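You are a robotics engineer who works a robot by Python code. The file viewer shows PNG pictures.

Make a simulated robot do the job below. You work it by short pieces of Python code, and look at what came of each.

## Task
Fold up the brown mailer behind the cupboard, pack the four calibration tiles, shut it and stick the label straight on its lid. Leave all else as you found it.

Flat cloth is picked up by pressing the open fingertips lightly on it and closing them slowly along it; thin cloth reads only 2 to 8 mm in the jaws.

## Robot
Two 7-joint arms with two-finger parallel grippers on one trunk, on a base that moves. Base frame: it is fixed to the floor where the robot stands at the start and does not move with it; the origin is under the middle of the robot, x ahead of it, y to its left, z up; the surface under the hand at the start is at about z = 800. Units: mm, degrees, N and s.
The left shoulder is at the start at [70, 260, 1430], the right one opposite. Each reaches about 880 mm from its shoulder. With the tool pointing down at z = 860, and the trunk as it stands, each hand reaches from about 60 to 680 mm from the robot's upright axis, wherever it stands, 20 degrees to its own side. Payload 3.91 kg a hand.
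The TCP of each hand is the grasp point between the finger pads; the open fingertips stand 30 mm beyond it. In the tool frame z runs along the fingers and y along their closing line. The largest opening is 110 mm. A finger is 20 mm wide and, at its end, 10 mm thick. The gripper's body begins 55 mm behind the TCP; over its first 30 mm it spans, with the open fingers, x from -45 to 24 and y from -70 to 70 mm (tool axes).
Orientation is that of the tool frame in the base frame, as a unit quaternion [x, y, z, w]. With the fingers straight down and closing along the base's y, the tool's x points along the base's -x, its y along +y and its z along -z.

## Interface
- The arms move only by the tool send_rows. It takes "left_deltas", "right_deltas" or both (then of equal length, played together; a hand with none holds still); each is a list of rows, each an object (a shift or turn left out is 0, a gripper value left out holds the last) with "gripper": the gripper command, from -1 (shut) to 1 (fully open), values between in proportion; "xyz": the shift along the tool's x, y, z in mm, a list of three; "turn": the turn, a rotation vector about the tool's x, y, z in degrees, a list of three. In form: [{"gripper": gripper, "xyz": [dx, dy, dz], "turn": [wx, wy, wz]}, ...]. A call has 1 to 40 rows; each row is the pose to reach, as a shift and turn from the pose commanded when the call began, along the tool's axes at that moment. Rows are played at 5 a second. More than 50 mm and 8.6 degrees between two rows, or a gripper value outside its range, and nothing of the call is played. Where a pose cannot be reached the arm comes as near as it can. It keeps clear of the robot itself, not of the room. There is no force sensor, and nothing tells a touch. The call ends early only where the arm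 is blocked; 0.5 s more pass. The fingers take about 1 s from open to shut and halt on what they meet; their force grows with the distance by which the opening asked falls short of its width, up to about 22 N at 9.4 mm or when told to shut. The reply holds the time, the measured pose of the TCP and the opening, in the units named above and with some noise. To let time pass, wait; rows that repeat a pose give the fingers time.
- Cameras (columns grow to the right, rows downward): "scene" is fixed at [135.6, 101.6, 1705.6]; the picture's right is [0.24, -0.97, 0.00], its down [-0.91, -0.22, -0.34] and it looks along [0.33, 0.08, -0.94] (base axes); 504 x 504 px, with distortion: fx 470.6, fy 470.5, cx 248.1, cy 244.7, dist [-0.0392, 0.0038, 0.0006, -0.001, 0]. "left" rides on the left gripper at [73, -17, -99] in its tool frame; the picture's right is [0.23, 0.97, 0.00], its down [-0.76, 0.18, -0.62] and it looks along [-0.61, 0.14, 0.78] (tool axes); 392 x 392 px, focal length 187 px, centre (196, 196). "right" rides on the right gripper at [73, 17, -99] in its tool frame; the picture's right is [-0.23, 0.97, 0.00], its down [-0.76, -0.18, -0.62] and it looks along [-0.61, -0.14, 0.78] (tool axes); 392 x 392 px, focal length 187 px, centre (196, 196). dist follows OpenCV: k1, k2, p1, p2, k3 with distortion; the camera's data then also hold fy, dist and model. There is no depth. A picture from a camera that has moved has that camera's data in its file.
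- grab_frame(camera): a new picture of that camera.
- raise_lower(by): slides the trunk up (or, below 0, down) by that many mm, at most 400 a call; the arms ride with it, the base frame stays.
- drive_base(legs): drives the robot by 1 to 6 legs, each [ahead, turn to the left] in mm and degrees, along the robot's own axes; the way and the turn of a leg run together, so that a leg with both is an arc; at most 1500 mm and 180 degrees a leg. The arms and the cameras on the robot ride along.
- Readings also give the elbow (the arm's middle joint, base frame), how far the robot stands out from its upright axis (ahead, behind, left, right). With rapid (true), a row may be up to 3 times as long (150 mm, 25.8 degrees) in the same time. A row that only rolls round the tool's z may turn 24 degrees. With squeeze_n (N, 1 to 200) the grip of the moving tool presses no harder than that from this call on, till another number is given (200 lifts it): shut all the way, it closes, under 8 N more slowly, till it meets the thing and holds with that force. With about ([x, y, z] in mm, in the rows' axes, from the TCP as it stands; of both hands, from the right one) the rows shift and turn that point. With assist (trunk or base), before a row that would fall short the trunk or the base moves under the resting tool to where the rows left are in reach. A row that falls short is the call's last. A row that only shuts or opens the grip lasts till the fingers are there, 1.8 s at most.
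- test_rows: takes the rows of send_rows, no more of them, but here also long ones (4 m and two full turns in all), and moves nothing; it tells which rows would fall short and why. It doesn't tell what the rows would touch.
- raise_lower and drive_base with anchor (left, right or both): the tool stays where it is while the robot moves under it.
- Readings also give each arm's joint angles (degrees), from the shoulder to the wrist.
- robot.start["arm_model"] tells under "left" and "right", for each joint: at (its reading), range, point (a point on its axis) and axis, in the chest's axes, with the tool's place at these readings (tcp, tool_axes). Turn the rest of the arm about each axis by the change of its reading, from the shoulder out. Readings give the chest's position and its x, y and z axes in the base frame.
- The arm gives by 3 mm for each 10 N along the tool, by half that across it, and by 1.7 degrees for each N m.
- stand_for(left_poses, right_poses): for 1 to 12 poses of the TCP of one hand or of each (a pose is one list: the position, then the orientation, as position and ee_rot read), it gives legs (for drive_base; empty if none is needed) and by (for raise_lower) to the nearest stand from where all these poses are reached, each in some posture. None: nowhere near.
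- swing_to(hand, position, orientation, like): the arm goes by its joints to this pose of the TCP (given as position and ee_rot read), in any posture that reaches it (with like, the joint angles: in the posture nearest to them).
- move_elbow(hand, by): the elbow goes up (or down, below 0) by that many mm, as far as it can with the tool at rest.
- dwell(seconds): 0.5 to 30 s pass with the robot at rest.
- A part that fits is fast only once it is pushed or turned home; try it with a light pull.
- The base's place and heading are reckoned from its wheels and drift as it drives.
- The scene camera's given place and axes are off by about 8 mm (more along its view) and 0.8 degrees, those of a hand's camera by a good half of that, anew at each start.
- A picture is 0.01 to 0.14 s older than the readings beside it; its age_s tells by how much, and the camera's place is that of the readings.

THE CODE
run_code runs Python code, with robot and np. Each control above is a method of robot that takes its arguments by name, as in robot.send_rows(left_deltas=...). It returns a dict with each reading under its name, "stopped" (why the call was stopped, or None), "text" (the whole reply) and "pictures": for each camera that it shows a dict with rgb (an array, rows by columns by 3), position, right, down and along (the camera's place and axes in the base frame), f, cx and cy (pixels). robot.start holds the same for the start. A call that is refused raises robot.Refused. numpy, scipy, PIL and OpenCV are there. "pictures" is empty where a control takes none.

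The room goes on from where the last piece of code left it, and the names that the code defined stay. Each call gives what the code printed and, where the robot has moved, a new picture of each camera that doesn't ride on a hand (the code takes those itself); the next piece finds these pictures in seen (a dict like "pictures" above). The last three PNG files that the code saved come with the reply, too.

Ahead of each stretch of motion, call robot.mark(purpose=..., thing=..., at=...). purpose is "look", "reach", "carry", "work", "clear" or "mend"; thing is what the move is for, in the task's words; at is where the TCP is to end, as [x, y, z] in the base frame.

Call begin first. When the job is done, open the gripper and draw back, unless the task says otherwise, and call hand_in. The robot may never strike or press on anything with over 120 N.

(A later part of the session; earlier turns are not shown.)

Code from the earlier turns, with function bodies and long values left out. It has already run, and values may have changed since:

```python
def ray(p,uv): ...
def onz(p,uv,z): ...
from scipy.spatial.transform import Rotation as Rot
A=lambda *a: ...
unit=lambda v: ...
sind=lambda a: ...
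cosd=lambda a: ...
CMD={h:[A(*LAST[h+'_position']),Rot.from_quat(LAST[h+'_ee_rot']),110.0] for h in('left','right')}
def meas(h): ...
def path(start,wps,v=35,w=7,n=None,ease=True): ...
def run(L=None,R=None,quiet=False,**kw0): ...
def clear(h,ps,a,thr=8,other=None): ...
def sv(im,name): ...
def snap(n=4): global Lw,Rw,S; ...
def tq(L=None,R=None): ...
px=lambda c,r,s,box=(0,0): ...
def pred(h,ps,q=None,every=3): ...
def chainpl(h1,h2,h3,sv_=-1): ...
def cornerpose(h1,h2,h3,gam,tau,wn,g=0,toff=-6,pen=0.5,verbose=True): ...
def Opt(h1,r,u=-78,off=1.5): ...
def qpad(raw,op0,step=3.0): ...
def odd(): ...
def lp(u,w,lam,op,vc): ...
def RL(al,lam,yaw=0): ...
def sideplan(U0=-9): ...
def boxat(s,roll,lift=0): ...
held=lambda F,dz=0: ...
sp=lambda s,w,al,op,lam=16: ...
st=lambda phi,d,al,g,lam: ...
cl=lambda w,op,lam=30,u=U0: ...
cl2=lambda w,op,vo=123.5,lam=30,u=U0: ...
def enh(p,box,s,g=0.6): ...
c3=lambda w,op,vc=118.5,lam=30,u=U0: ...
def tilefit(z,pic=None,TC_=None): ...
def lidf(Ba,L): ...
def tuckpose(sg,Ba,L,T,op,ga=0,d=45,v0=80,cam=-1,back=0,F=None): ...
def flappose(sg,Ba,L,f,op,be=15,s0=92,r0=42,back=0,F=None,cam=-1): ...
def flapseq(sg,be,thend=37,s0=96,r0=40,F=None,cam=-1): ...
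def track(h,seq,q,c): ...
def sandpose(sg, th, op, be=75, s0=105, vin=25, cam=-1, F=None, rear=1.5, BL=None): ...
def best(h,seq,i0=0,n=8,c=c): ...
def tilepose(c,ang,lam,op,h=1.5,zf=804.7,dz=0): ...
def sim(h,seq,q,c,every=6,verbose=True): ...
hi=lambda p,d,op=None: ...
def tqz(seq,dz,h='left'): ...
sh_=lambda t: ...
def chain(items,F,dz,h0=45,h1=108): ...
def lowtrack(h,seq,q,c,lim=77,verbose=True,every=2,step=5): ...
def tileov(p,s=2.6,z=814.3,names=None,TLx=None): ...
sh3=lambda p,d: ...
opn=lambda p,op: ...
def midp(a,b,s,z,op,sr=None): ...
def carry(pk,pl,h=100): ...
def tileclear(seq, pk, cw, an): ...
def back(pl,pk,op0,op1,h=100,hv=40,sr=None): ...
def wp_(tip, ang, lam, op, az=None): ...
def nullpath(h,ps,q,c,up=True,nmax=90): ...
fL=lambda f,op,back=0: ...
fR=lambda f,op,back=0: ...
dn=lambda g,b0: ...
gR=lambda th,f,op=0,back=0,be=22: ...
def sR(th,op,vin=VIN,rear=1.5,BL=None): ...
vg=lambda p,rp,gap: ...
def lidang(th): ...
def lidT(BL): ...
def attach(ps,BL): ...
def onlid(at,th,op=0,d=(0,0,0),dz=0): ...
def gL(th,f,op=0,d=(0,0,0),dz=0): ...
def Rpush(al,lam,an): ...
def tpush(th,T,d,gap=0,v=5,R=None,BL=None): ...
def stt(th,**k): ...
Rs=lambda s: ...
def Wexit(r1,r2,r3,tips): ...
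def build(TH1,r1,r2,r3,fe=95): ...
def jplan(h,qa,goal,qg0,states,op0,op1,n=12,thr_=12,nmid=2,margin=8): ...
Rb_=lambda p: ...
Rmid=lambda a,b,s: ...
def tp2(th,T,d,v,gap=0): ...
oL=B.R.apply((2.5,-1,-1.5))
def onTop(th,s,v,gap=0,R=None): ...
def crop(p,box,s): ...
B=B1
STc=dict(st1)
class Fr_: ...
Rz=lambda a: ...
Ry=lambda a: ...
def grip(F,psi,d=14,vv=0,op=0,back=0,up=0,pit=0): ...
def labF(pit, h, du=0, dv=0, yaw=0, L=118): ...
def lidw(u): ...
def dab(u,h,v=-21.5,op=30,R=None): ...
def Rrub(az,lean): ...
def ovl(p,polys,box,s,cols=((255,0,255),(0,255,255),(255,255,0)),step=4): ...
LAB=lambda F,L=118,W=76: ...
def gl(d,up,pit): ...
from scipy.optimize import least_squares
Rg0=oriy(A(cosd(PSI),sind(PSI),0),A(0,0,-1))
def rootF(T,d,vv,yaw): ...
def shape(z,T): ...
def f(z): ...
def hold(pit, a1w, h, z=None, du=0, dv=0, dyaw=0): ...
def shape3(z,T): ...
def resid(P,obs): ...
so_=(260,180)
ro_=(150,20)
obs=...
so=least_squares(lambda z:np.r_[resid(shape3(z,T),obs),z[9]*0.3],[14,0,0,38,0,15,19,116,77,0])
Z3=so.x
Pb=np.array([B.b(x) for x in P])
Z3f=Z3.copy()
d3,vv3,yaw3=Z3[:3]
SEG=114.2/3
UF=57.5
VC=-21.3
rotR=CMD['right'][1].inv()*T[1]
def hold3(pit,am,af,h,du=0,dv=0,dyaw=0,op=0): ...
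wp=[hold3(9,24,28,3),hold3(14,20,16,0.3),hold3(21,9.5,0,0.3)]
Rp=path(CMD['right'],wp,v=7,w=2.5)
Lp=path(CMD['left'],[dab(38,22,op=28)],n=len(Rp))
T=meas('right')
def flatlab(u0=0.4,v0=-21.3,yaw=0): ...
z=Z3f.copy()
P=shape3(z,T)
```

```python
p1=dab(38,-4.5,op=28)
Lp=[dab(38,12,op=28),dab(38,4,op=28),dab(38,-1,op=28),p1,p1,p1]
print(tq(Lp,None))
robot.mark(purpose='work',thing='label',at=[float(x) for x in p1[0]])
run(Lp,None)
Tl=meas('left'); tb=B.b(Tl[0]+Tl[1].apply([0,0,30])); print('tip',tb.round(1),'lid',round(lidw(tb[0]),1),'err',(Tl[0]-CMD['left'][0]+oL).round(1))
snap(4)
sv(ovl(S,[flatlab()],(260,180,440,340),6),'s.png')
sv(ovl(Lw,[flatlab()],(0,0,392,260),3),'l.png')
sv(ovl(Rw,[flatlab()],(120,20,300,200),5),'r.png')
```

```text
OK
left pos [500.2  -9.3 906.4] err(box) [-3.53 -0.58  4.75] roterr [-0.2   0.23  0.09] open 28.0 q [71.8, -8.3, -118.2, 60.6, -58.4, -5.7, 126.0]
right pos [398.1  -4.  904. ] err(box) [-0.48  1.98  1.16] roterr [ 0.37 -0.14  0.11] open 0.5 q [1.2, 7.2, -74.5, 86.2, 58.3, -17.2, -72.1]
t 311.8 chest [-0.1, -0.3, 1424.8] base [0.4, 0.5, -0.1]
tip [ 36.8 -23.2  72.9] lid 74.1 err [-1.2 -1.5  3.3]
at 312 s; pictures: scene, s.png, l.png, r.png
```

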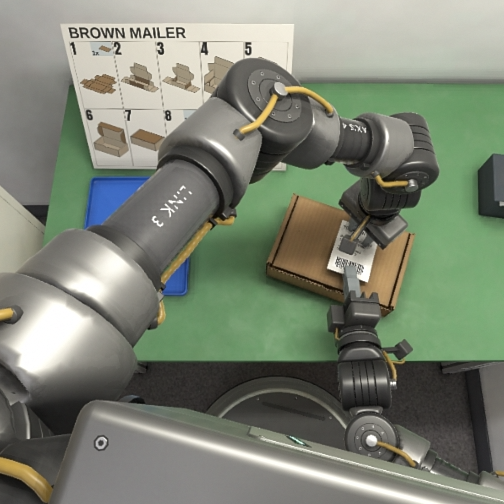

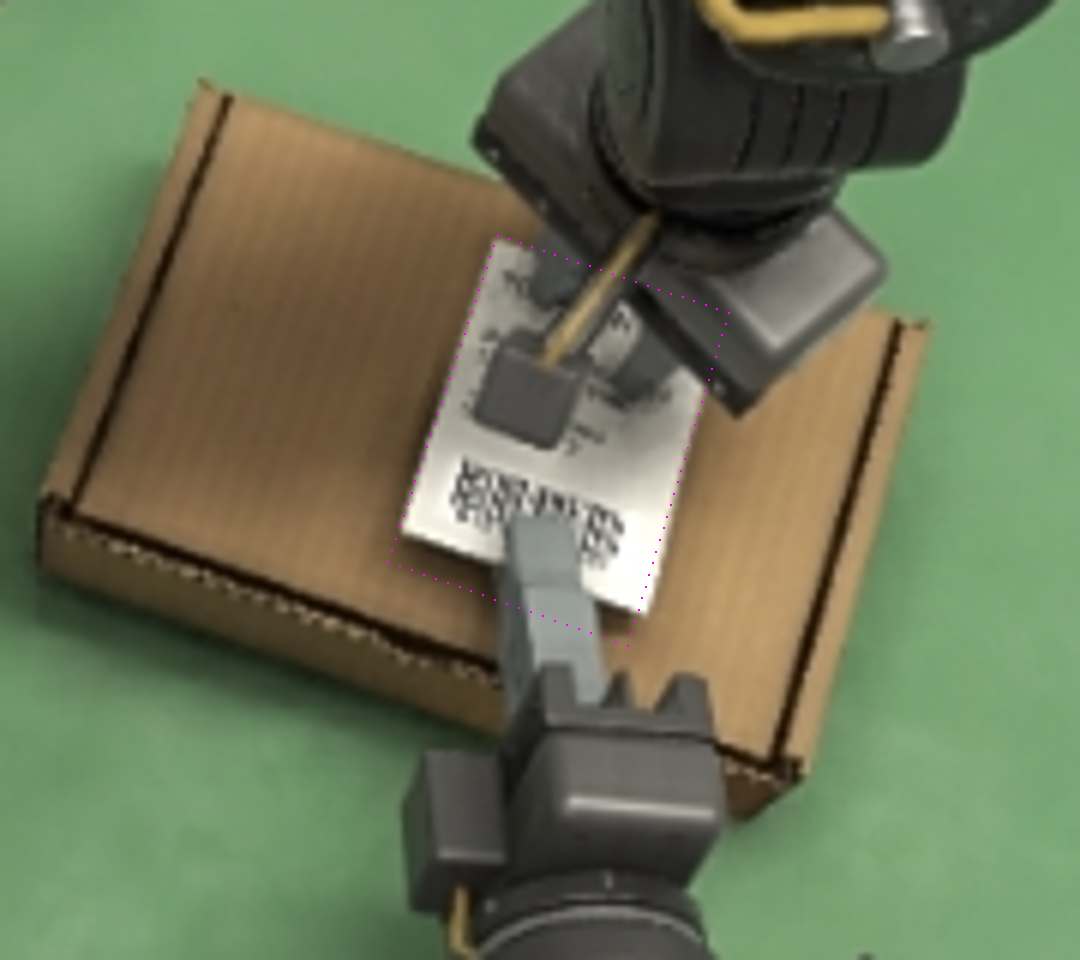

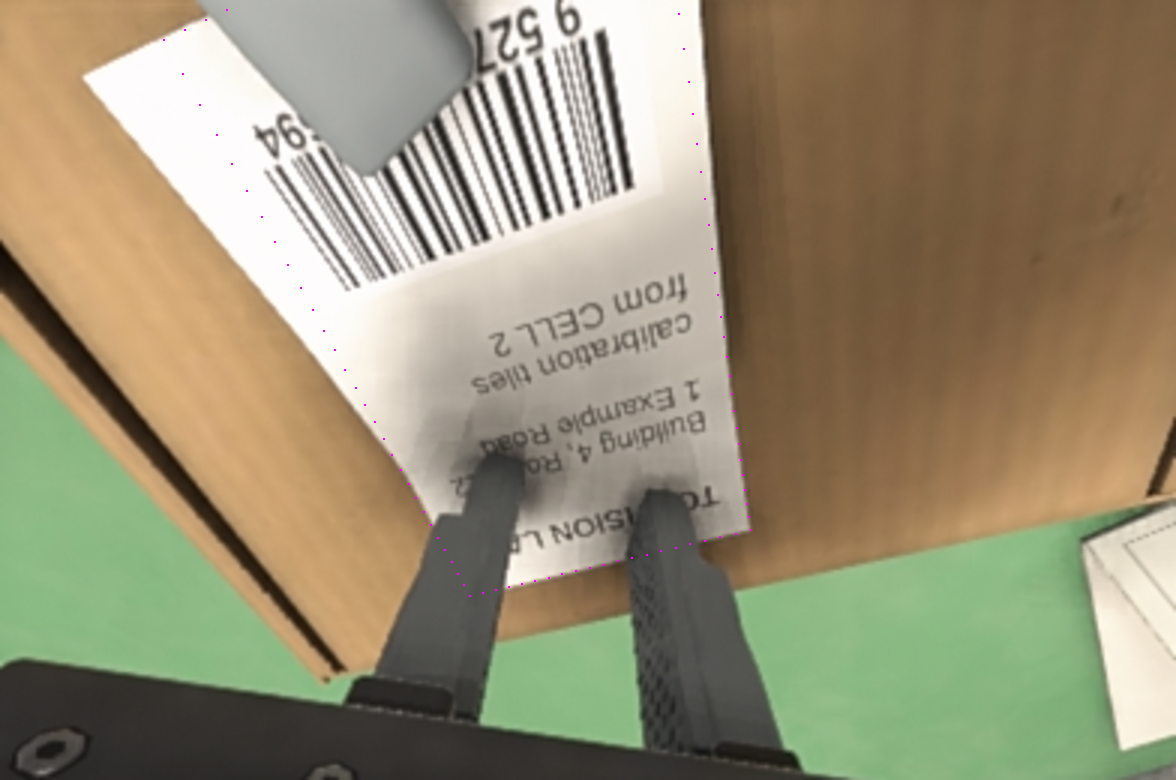

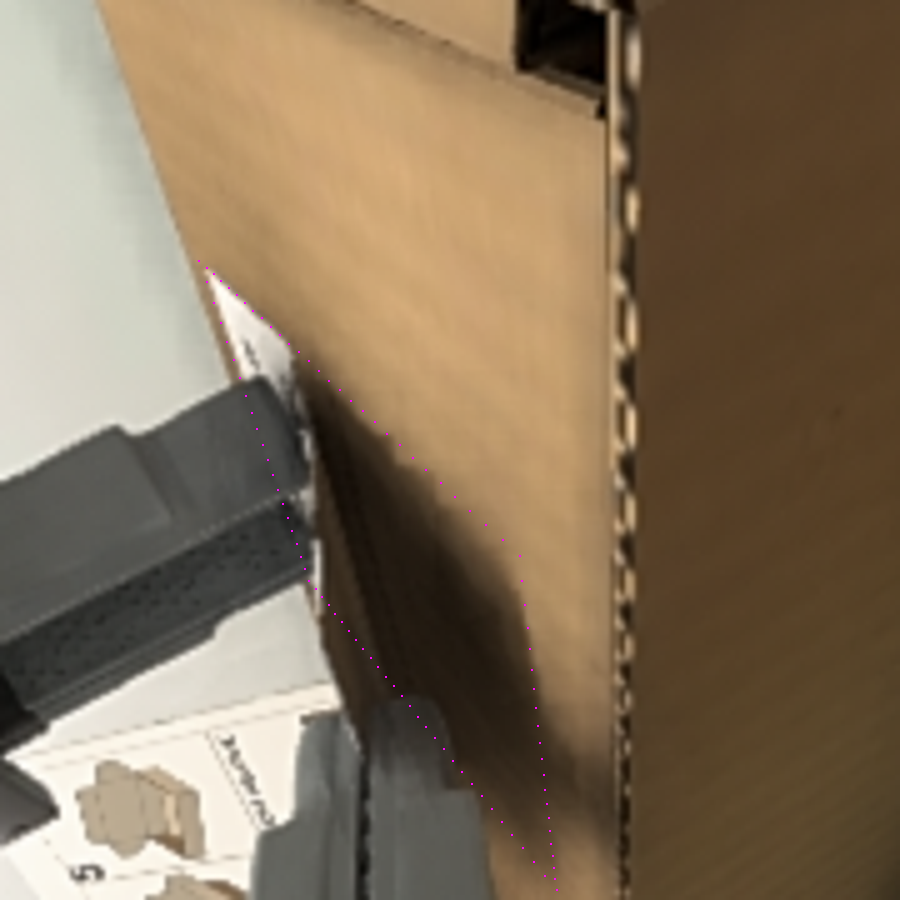

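```python
r0=CMD['right']; zt=r0[1].apply([0,0,1]); upv=-r0[1].apply([0,1,0])
def rb(back,up,op,side=0): return [r0[0]-zt*back+upv*up+B.R.apply([0,-side,0]),r0[1],float(op)]
Rp=[rb(0,1,14),rb(0,4,14),rb(1,5,14),rb(8,5,14),rb(20,5,14),rb(32,5,14)]
print(tq(None,Rp),[clear('right',b,STc,4,CMD['left']) for b in Rp])
robot.mark(purpose='clear',thing='label',at=[float(x) for x in Rp[-1][0]])
run(None,Rp)
snap(4)
sv(ovl(S,[flatlab()],(260,180,440,340),6),'s.png')
sv(ovl(Lw,[flatlab()],(0,0,392,260),3),'l.png')
sv(crop(Rw,(120,20,300,200),5),'r.png')
```

```text
OK [[], [], [], [], [], []]
left pos [500.2  -9.2 906.4] err(box) [-3.54 -0.48  4.75] roterr [-0.22  0.12  0.09] open 28.2 q [72.6, -8.7, -120.3, 61.1, -57.0, -4.4, 127.3]
right pos [368.6 -11.6 919.9] err(box) [-2.31  0.82  1.39] roterr [ 0.28 -0.38  0.01] open 14.2 q [-1.2, 9.2, -77.1, 92.3, 62.5, -17.5, -76.4]
t 314.4 chest [-0.6, -0.5, 1424.8] base [0.4, 0.5, -0.1]
at 314 s; pictures: scene, s.png, l.png, r.png
```

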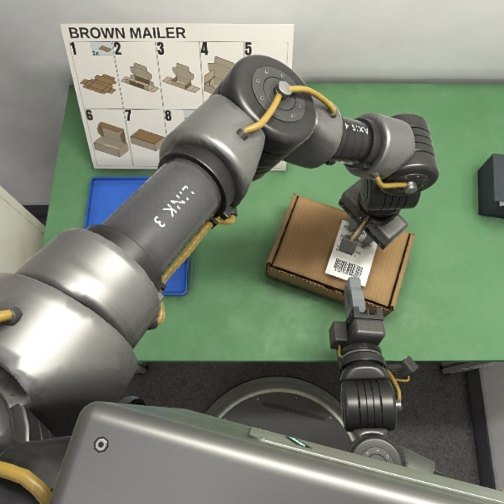

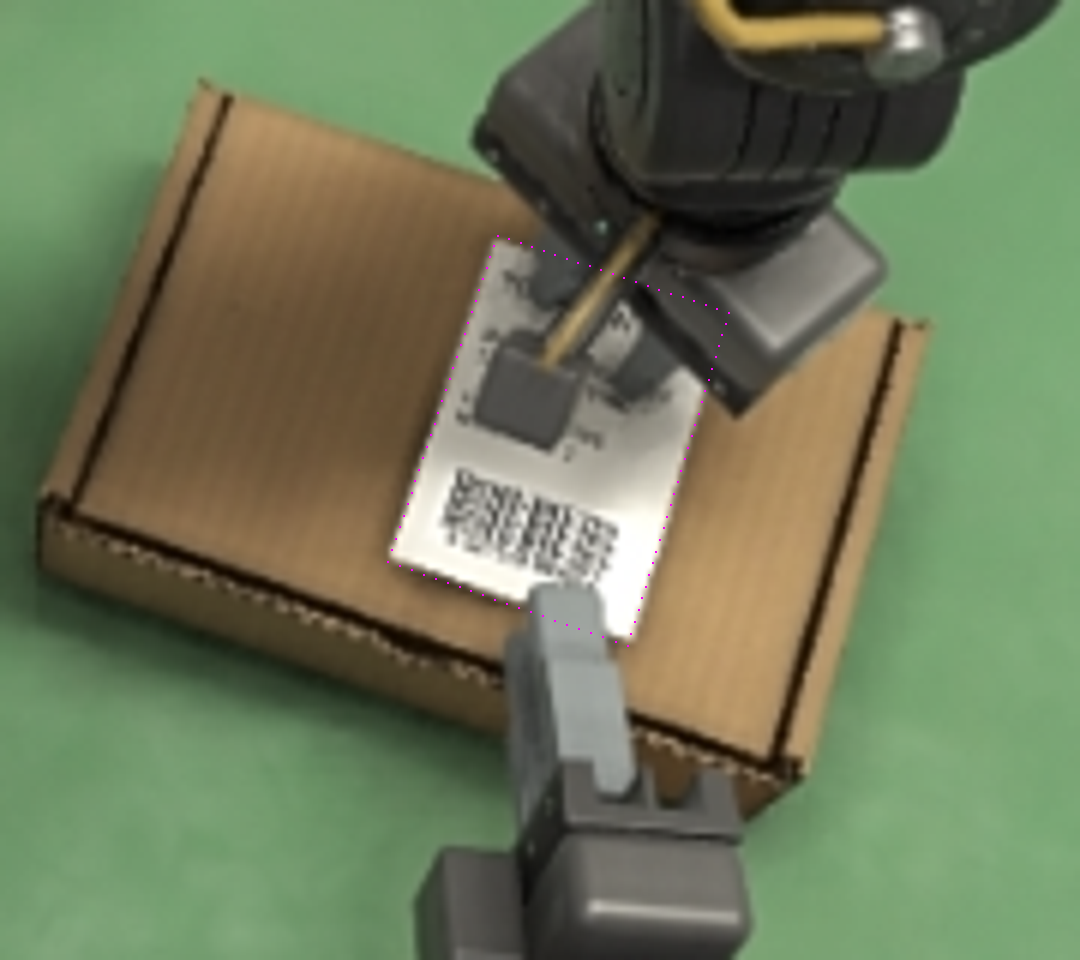

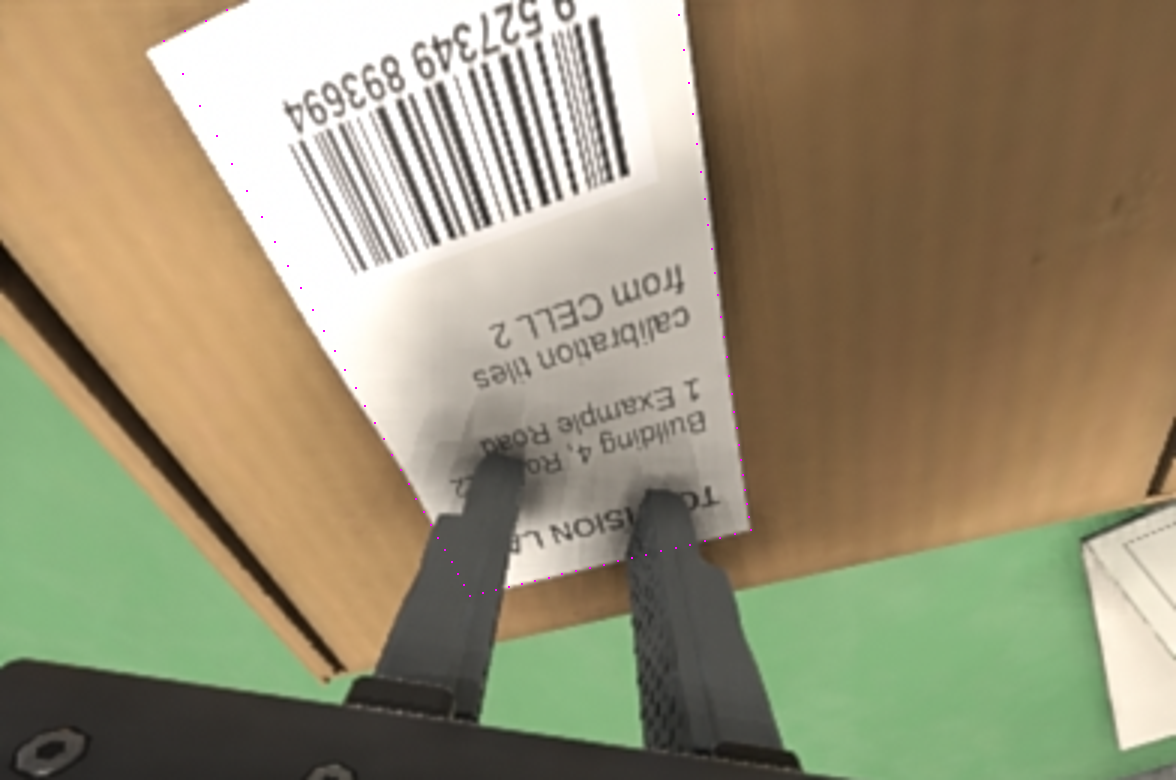

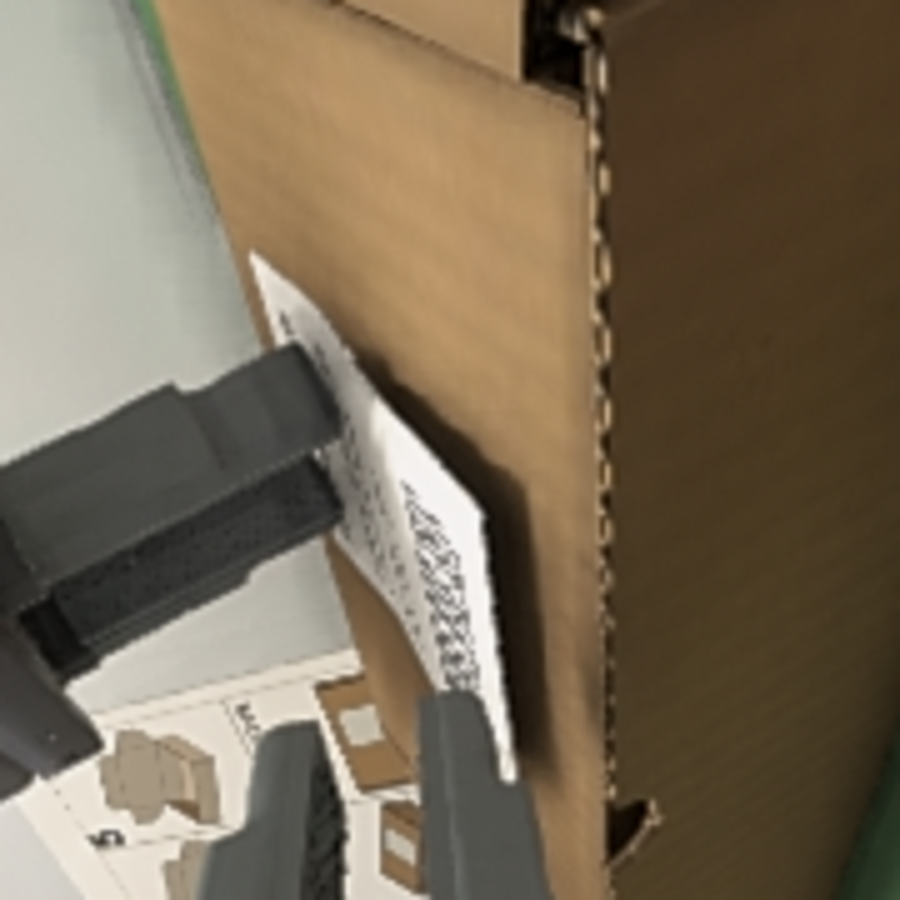

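```python
r0=CMD['right']
rr=[B.w(A(-118,-170,138)),r0[1],70.]
rm=[r0[0]+B.R.apply([-12,-60,10]),r0[1],30.]
def seq(u0,u1,dep=-5.0,n=3):
    return [dab(u0,3,op=28),dab(u0+(u1-u0)*0.25,12,op=28),dab(u0+(u1-u0)*0.85,12,op=28),dab(u1,4,op=28),dab(u1,-1,op=28)]+[dab(u1,dep,op=28)]*n
L1=seq(38,0); Rp=path(r0,[rm,rr],n=len(L1))
print(tq(L1,Rp),[b for b in [(i,clear('right',b,STc,10,a)) for i,(a,b) in enumerate(zip(L1,Rp))] if b[1]])
robot.mark(purpose='work',thing='label',at=[float(x) for x in L1[-1][0]])
run(L1,Rp)
Tl=meas('left'); tb=B.b(Tl[0]+Tl[1].apply([0,0,30])); print('tip',tb.round(1),'lid',round(lidw(tb[0]),1),'err',(Tl[0]-CMD['left'][0]+oL).round(1))
snap(4)
sv(ovl(S,[flatlab()],(260,180,440,340),6),'s.png')
sv(ovl(Lw,[flatlab()],(0,0,392,260),3),'l.png')
sv(crop(Rw,(140,90,300,250),6),'r.png')
```

```text
OK []
left pos [464.1  -4.1 905.1] err(box) [-1.99  0.53  5.48] roterr [-0.09  0.21  0.09] open 27.4 q [71.9, -5.9, -118.4, 71.2, -58.9, -10.8, 132.6]
right pos [ 329.4 -136.5  943.9] err(box) [-1.66  1.3   2.4 ] roterr [0.29 0.02 0.19] open 70.0 q [-6.2, 28.9, -77.6, 111.0, 64.0, -16.4, -75.2]
t 316.5 chest [-2.1, -0.4, 1423.1] base [0.4, 0.5, -0.1]
tip [  0.4 -22.   71.6] lid 72.7 err [ 0.4 -0.5  4. ]
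at 317 s; pictures: scene, s.png, l.png, r.png
```

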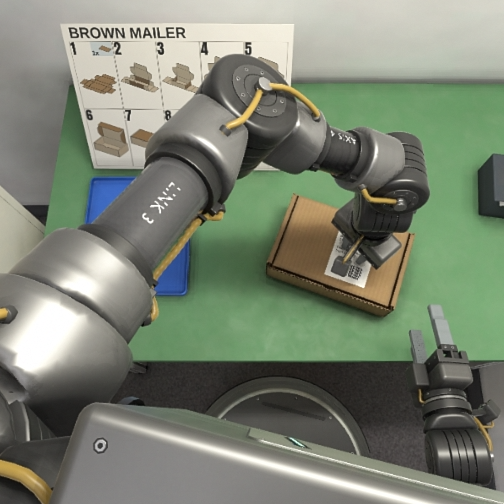

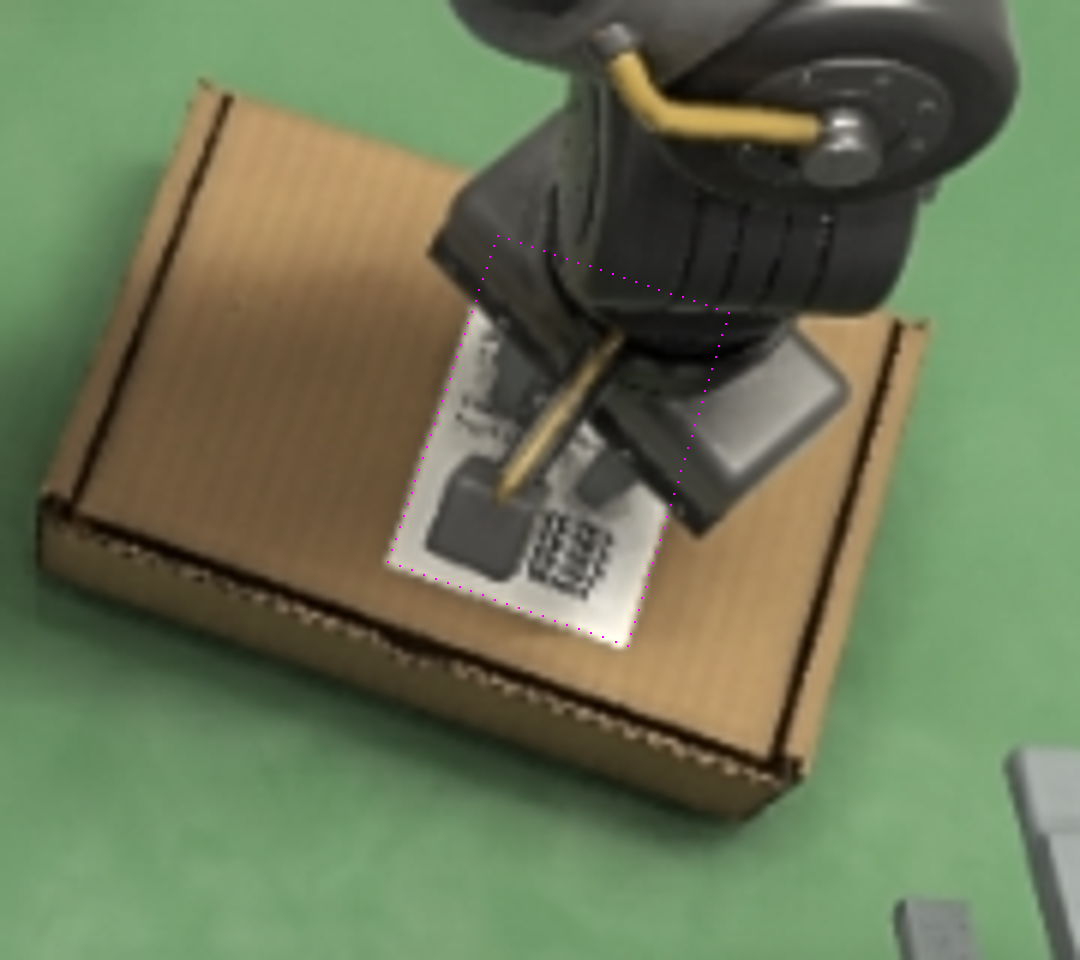

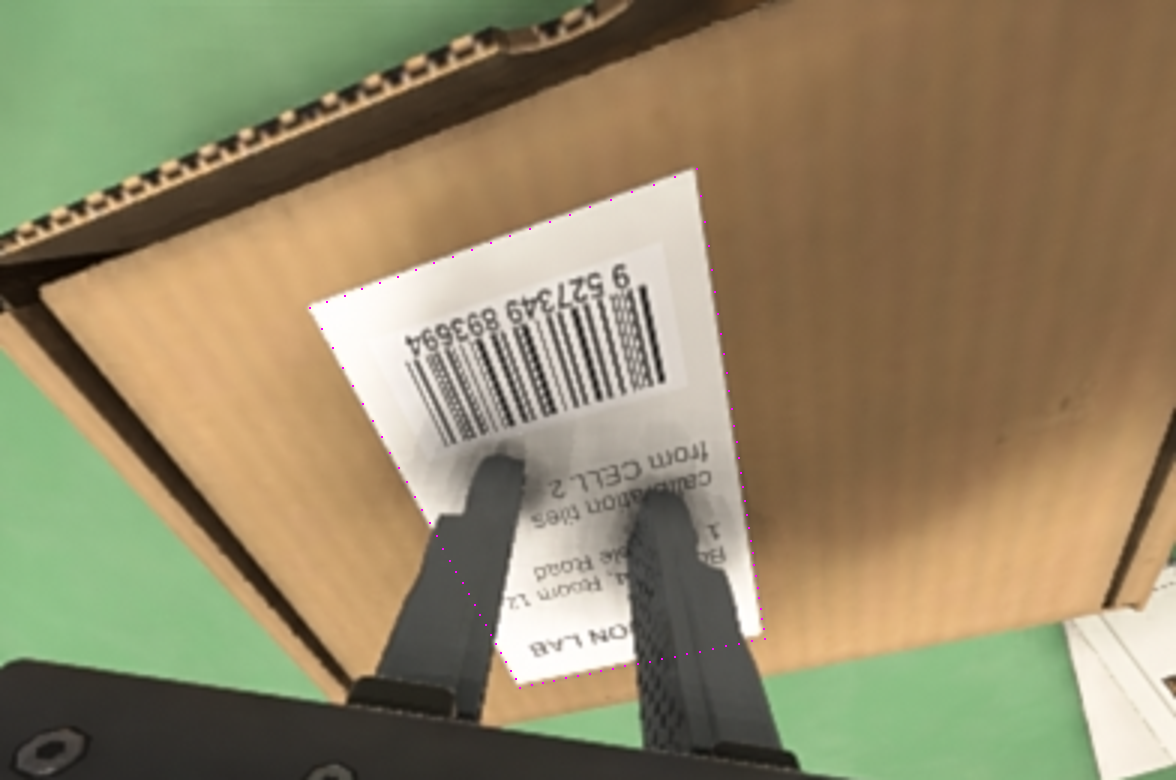

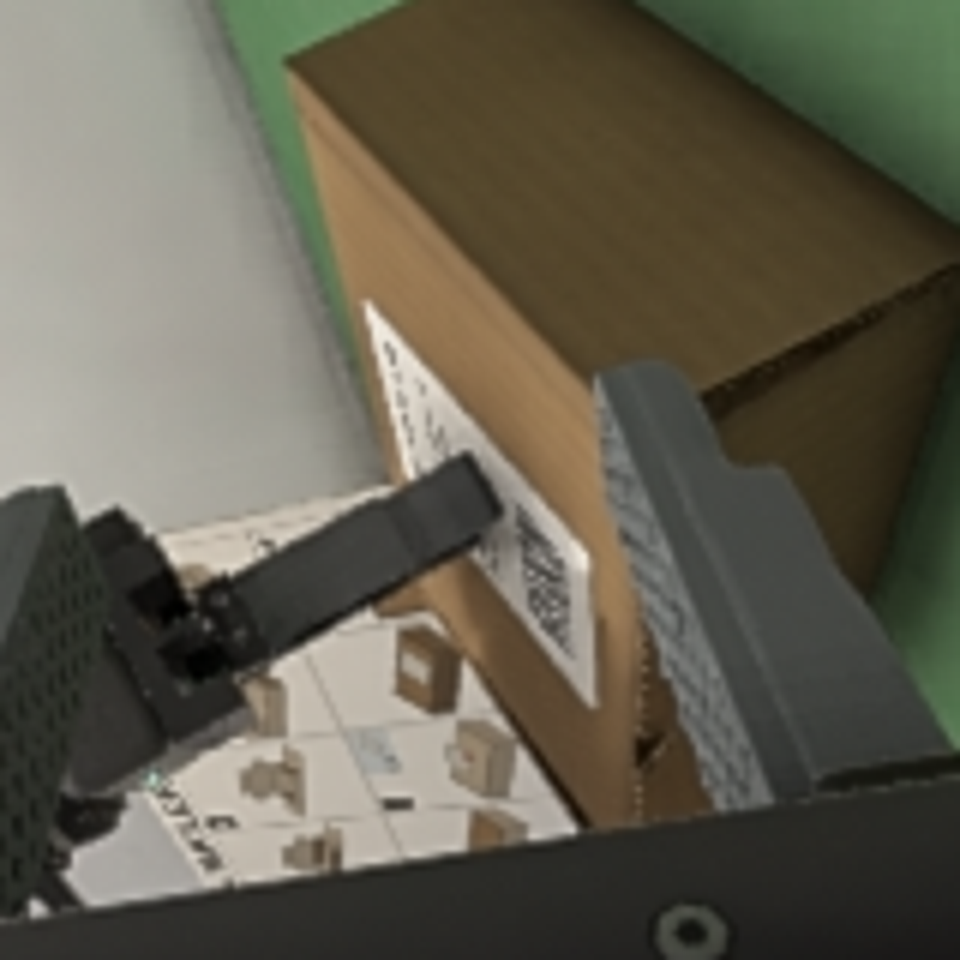

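```python
L2=seq(0,-37.5,dep=-5.5)
print(tq(L2,None),[clear('left',a,STc,-99,CMD['right']) for a in L2[-2:]])
robot.mark(purpose='work',thing='label',at=[float(x) for x in L2[-1][0]])
run(L2,None)
Tl=meas('left'); tb=B.b(Tl[0]+Tl[1].apply([0,0,30])); print('tip',tb.round(1),'lid',round(lidw(tb[0]),1),'err',(Tl[0]-CMD['left'][0]+oL).round(1))
snap(4)
sv(ovl(S,[flatlab()],(260,180,440,340),6),'s.png')
sv(ovl(Lw,[flatlab()],(0,0,392,260),3),'l.png')
sv(crop(Rw,(140,90,300,250),6),'r.png')
```

```text
OK [[], []]
left pos [425.6  -0.  905.4] err(box) [-3.21  0.28  7.78] roterr [-0.06  0.32  0.09] open 28.0 q [71.3, -4.5, -118.7, 79.8, -59.8, -15.6, 138.9]
right pos [ 329.3 -136.2  944.1] err(box) [-1.8   1.59  2.6 ] roterr [ 0.29 -0.09  0.07] open 70.0 q [-6.2, 28.9, -77.6, 111.0, 64.0, -16.3, -75.3]
t 318.5 chest [-2.4, -0.4, 1423.1] base [0.4, 0.5, -0.1]
tip [-38.4 -22.3  71.9] lid 71.1 err [-0.8 -0.7  6.3]
at 319 s; pictures: scene, s.png, l.png, r.png
```

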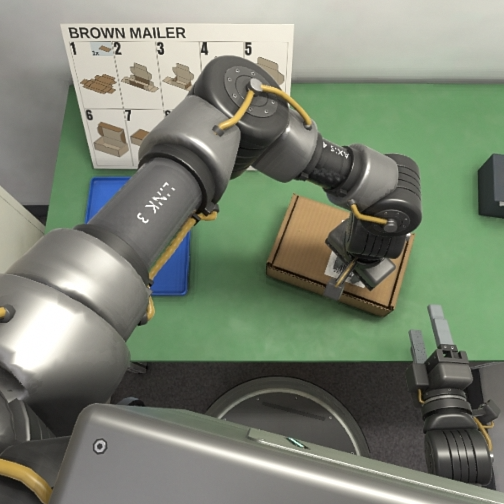

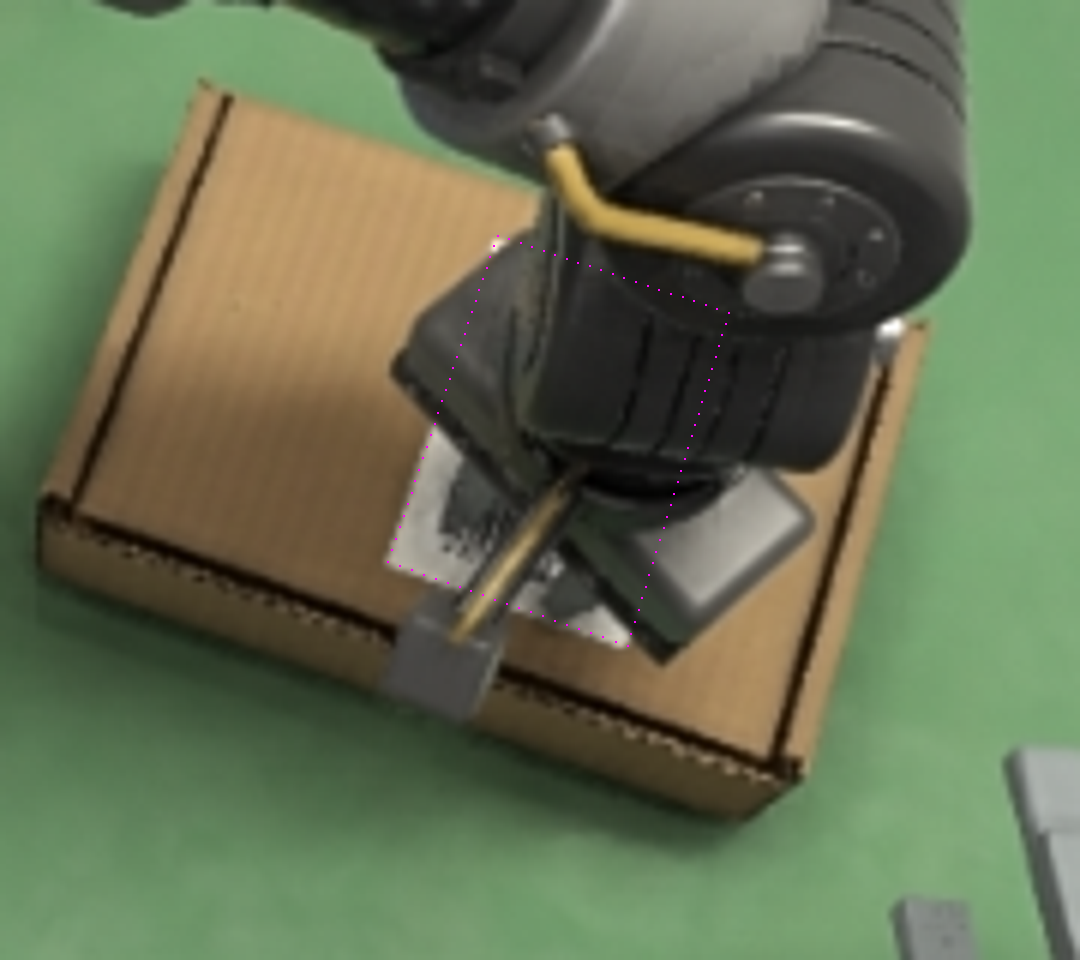

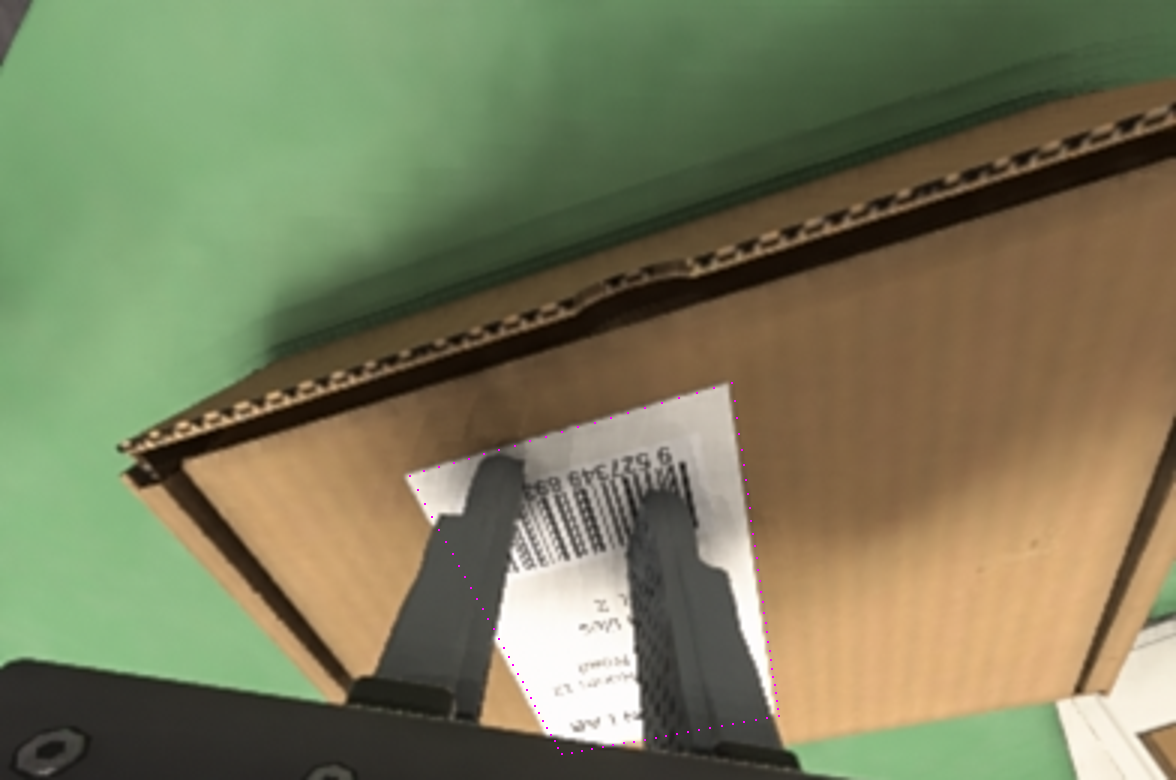

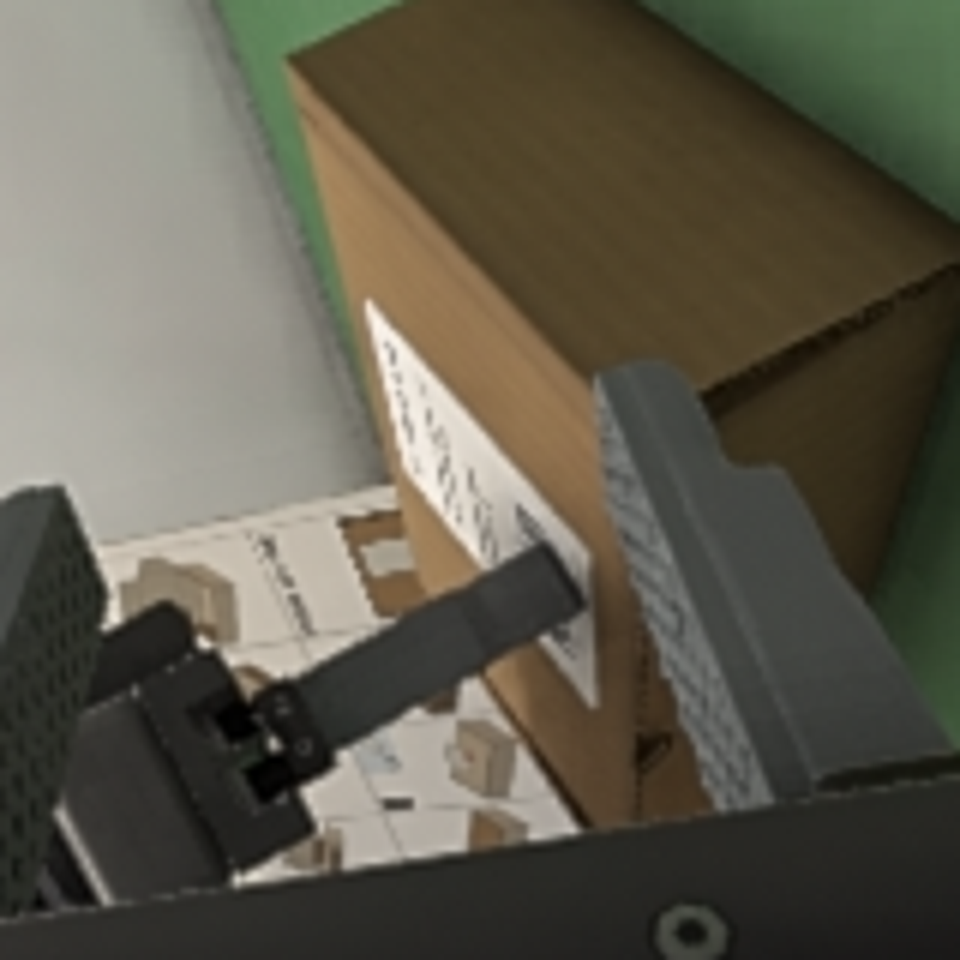

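```python
Sp,Lp_,Rp_=S,Lw,Rw
L3=[dab(-37.5,-2.5,op=28),dab(-34,-2,op=28),dab(-30,-2,op=28)]
print(tq(L3,None))
robot.mark(purpose='work',thing='label',at=[float(x) for x in L3[-1][0]])
run(L3,None)
Tl=meas('left'); tb=B.b(Tl[0]+Tl[1].apply([0,0,30])); print('tip',tb.round(1),'lid',round(lidw(tb[0]),1),'err',(Tl[0]-CMD['left'][0]+oL).round(1))
snap(4)
def onlidpt(p,uv):
    X=onz(p,uv,877); return B.b(onz(p,uv,803.5+lidw(B.b(X)[0])))
lidP=B.w(np.array([[-73.5,-109,lidw(-73.5)],[74.4,-109,75.7],[74.4,109,75.7],[-73.5,109,lidw(-73.5)]]))
sv(ovl(S,[flatlab(),lidP],(260,180,440,340),6),'s.png')
sv(ovl(Lw,[flatlab(),lidP],(0,0,392,260),3),'l.png')
sv(np.hstack([crop(Rp_,(170,90,270,230),6),crop(Rw,(170,90,270,230),6)]),'r.png')
```

```text
OK
left pos [431.7  -1.9 904.6] err(box) [-4.43 -0.92  3.18] roterr [-0.04  0.43  0.09] open 27.8 q [71.4, -4.6, -118.5, 78.5, -59.8, -14.8, 137.9]
right pos [ 329.5 -136.6  944.3] err(box) [-1.55  1.21  2.8 ] roterr [ 0.29 -0.09  0.07] open 70.0 q [-6.2, 28.9, -77.6, 111.1, 64.0, -16.4, -75.3]
t 319.5 chest [-2.2, -0.7, 1423.1] base [0.4, 0.5, -0.1]
tip [-32.2 -23.5  71.1] lid 71.4 err [-2.1 -1.7  1.7]
at 319 s; pictures: scene, s.png, l.png, r.png
```

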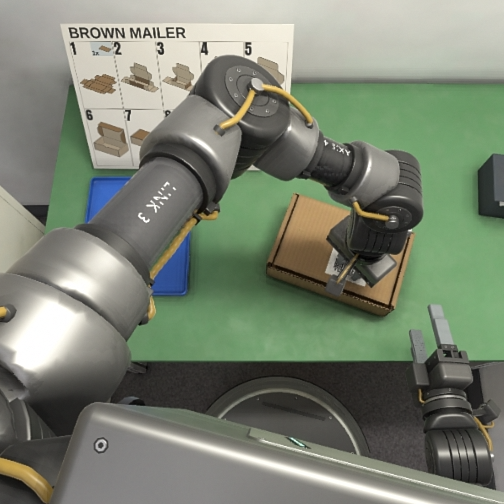

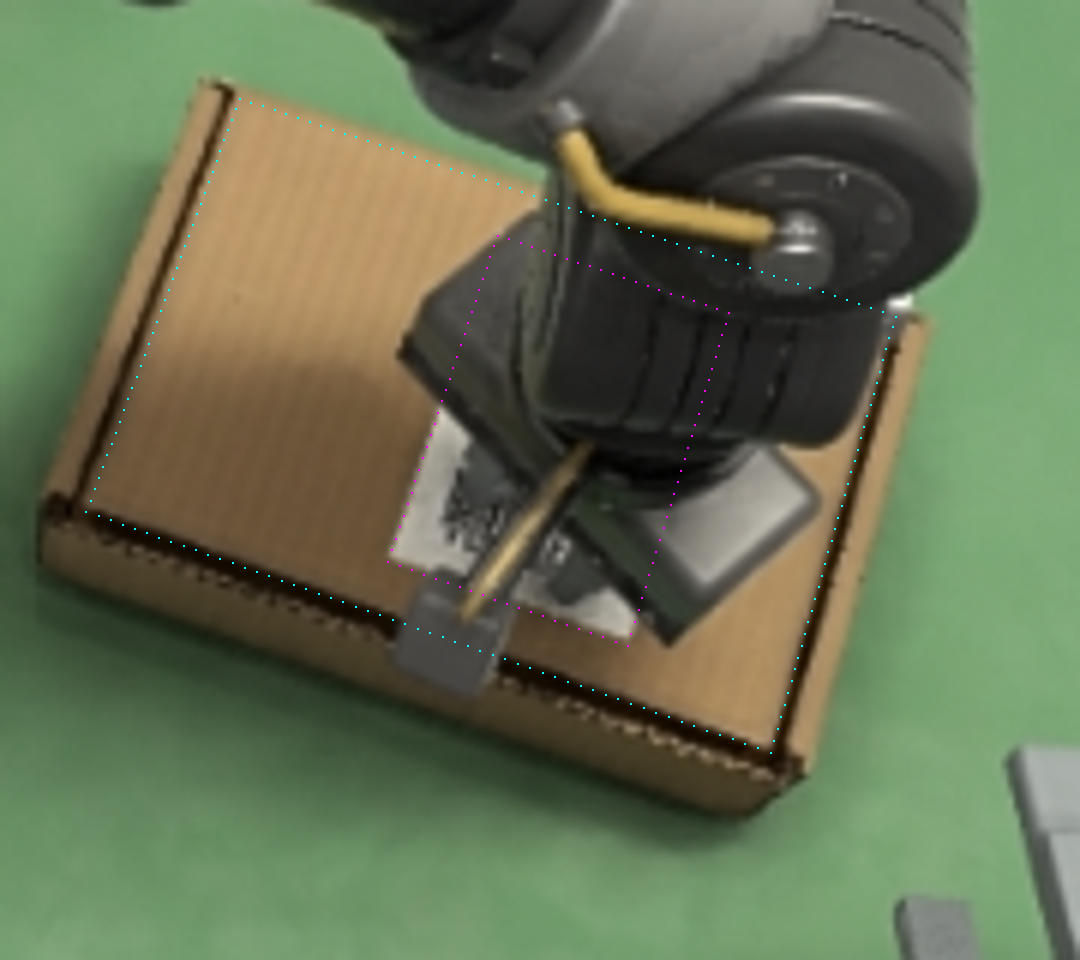

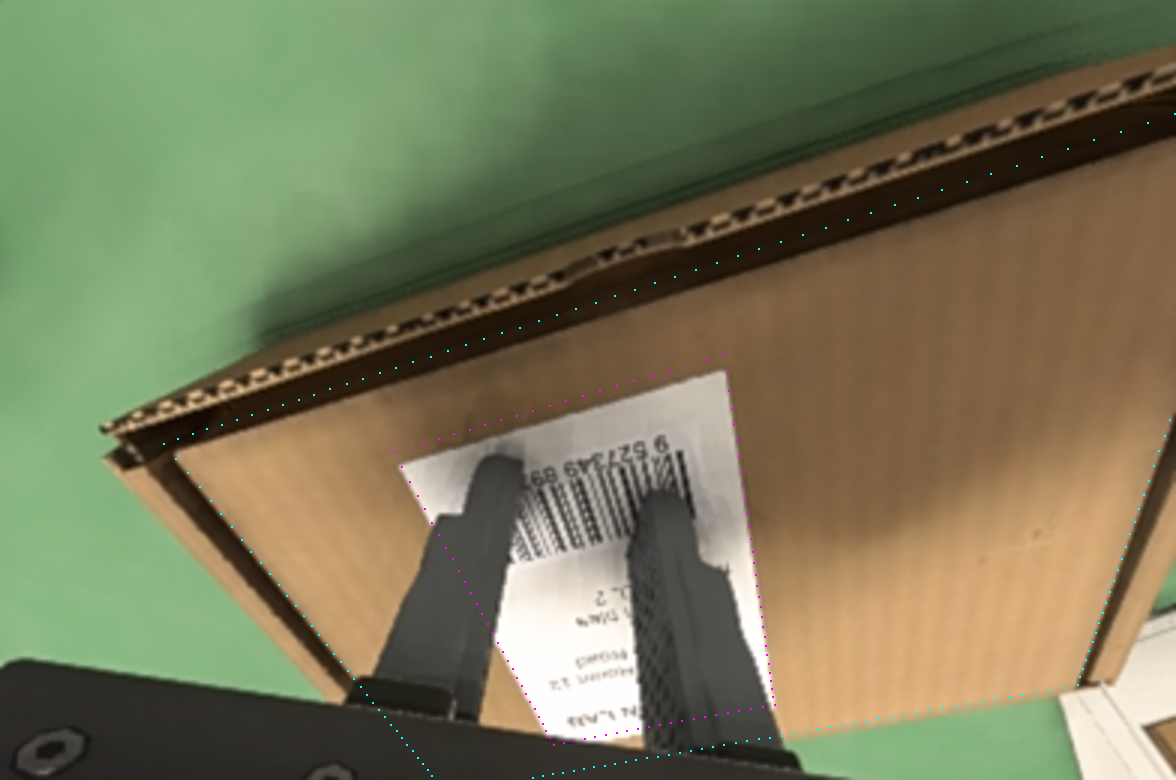

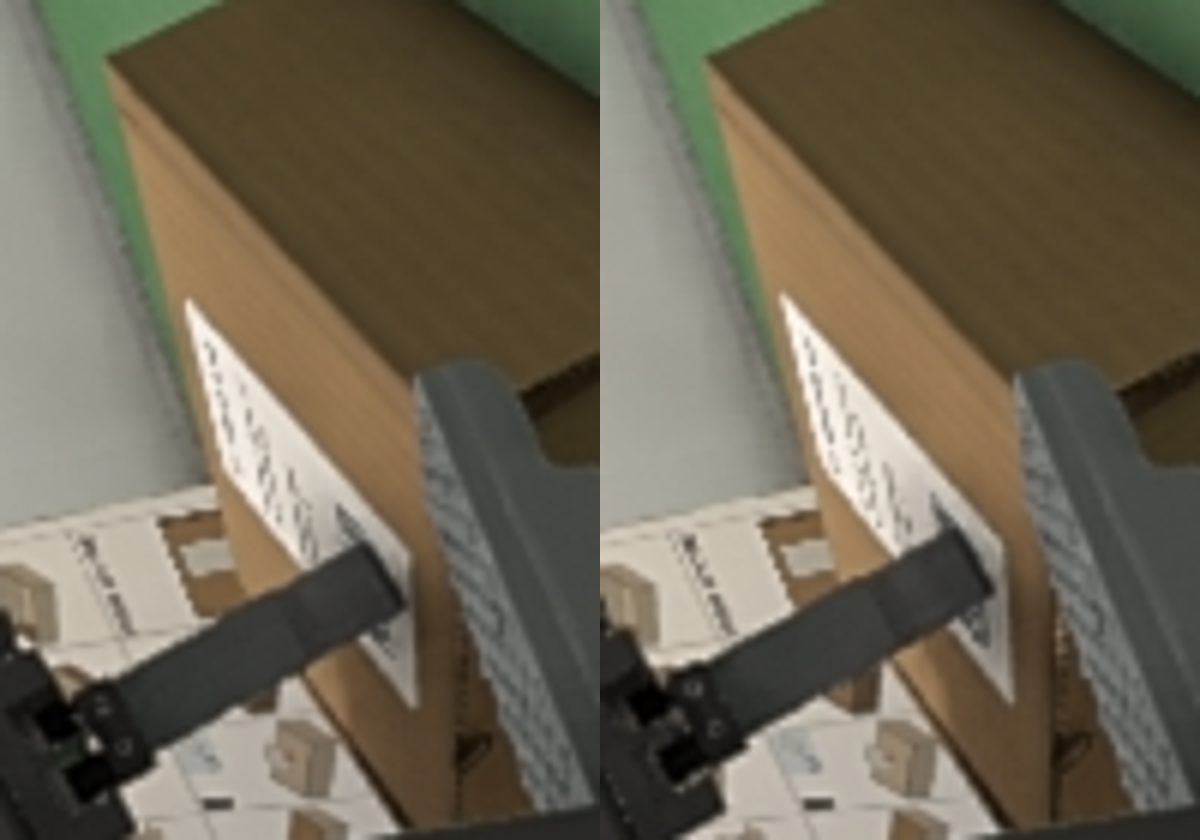

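```python
a_=dab(-37,-2,op=28); fin=[B.w(A(-75,165,225)),CMD['left'][1],70.]
L4=[dab(-34,-2,op=28),a_,dab(-37,6,op=28)]
L4+=path(L4[-1],[dab(-39,45,v=-14,op=32),dab(-52,100,v=60,op=55),fin],v=32)
print(len(L4),tq(L4,None)); pred('left',L4,every=4)
print([b for b in [(i,clear('left',a,STc,8,CMD['right'])) for i,a in enumerate(L4)][3:] if b[1]])
robot.mark(purpose='work',thing='label',at=[float(x) for x in a_[0]])
run(L4[:2],None,quiet=True)
robot.mark(purpose='clear',thing='label',at=[float(x) for x in fin[0]])
run(L4[2:],None)
snap(4)
sv(crop(S,(250,175,440,335),6),'s.png')
sv(crop(Lw,(0,0,392,260),3),'l.png')
sv(crop(Rw,(140,60,330,250),5),'r.png')
```

```text
12 OK
   0 [  71.   -4. -118.   78.  -60.  -16.  137.] [ 417.  203. 1286.] 0.0
   4 [  75.   -1. -113.   88.  -67.  -17.  143.] [ 429.  224. 1312.] 0.0
   8 [  82.   16. -111.  110.  -70.  -17.  147.] [ 435.  335. 1362.] 0.0
   11 [  85.   28. -113.  119.  -69.  -18.  142.] [ 414.  409. 1380.] 0.0
  min cupboard gap 199 max err 0.0
[]
left pos [ 408.8  191.3 1029.8] err(box) [-2.62  0.95  1.3 ] roterr [-0.11  0.1   0.31] open 72.5 q [86.1, 26.9, -115.8, 119.4, -66.8, -18.5, 143.8]
right pos [ 330.2 -135.9  942.9] err(box) [-0.94  1.98  1.4 ] roterr [0.19 0.06 0.03] open 70.0 q [-6.2, 28.8, -77.6, 110.5, 63.9, -16.2, -74.9]
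t 322.9 chest [0.8, -0.3, 1425.5] base [0.4, 0.5, -0.1]
at 323 s; pictures: scene, s.png, l.png, r.png
```

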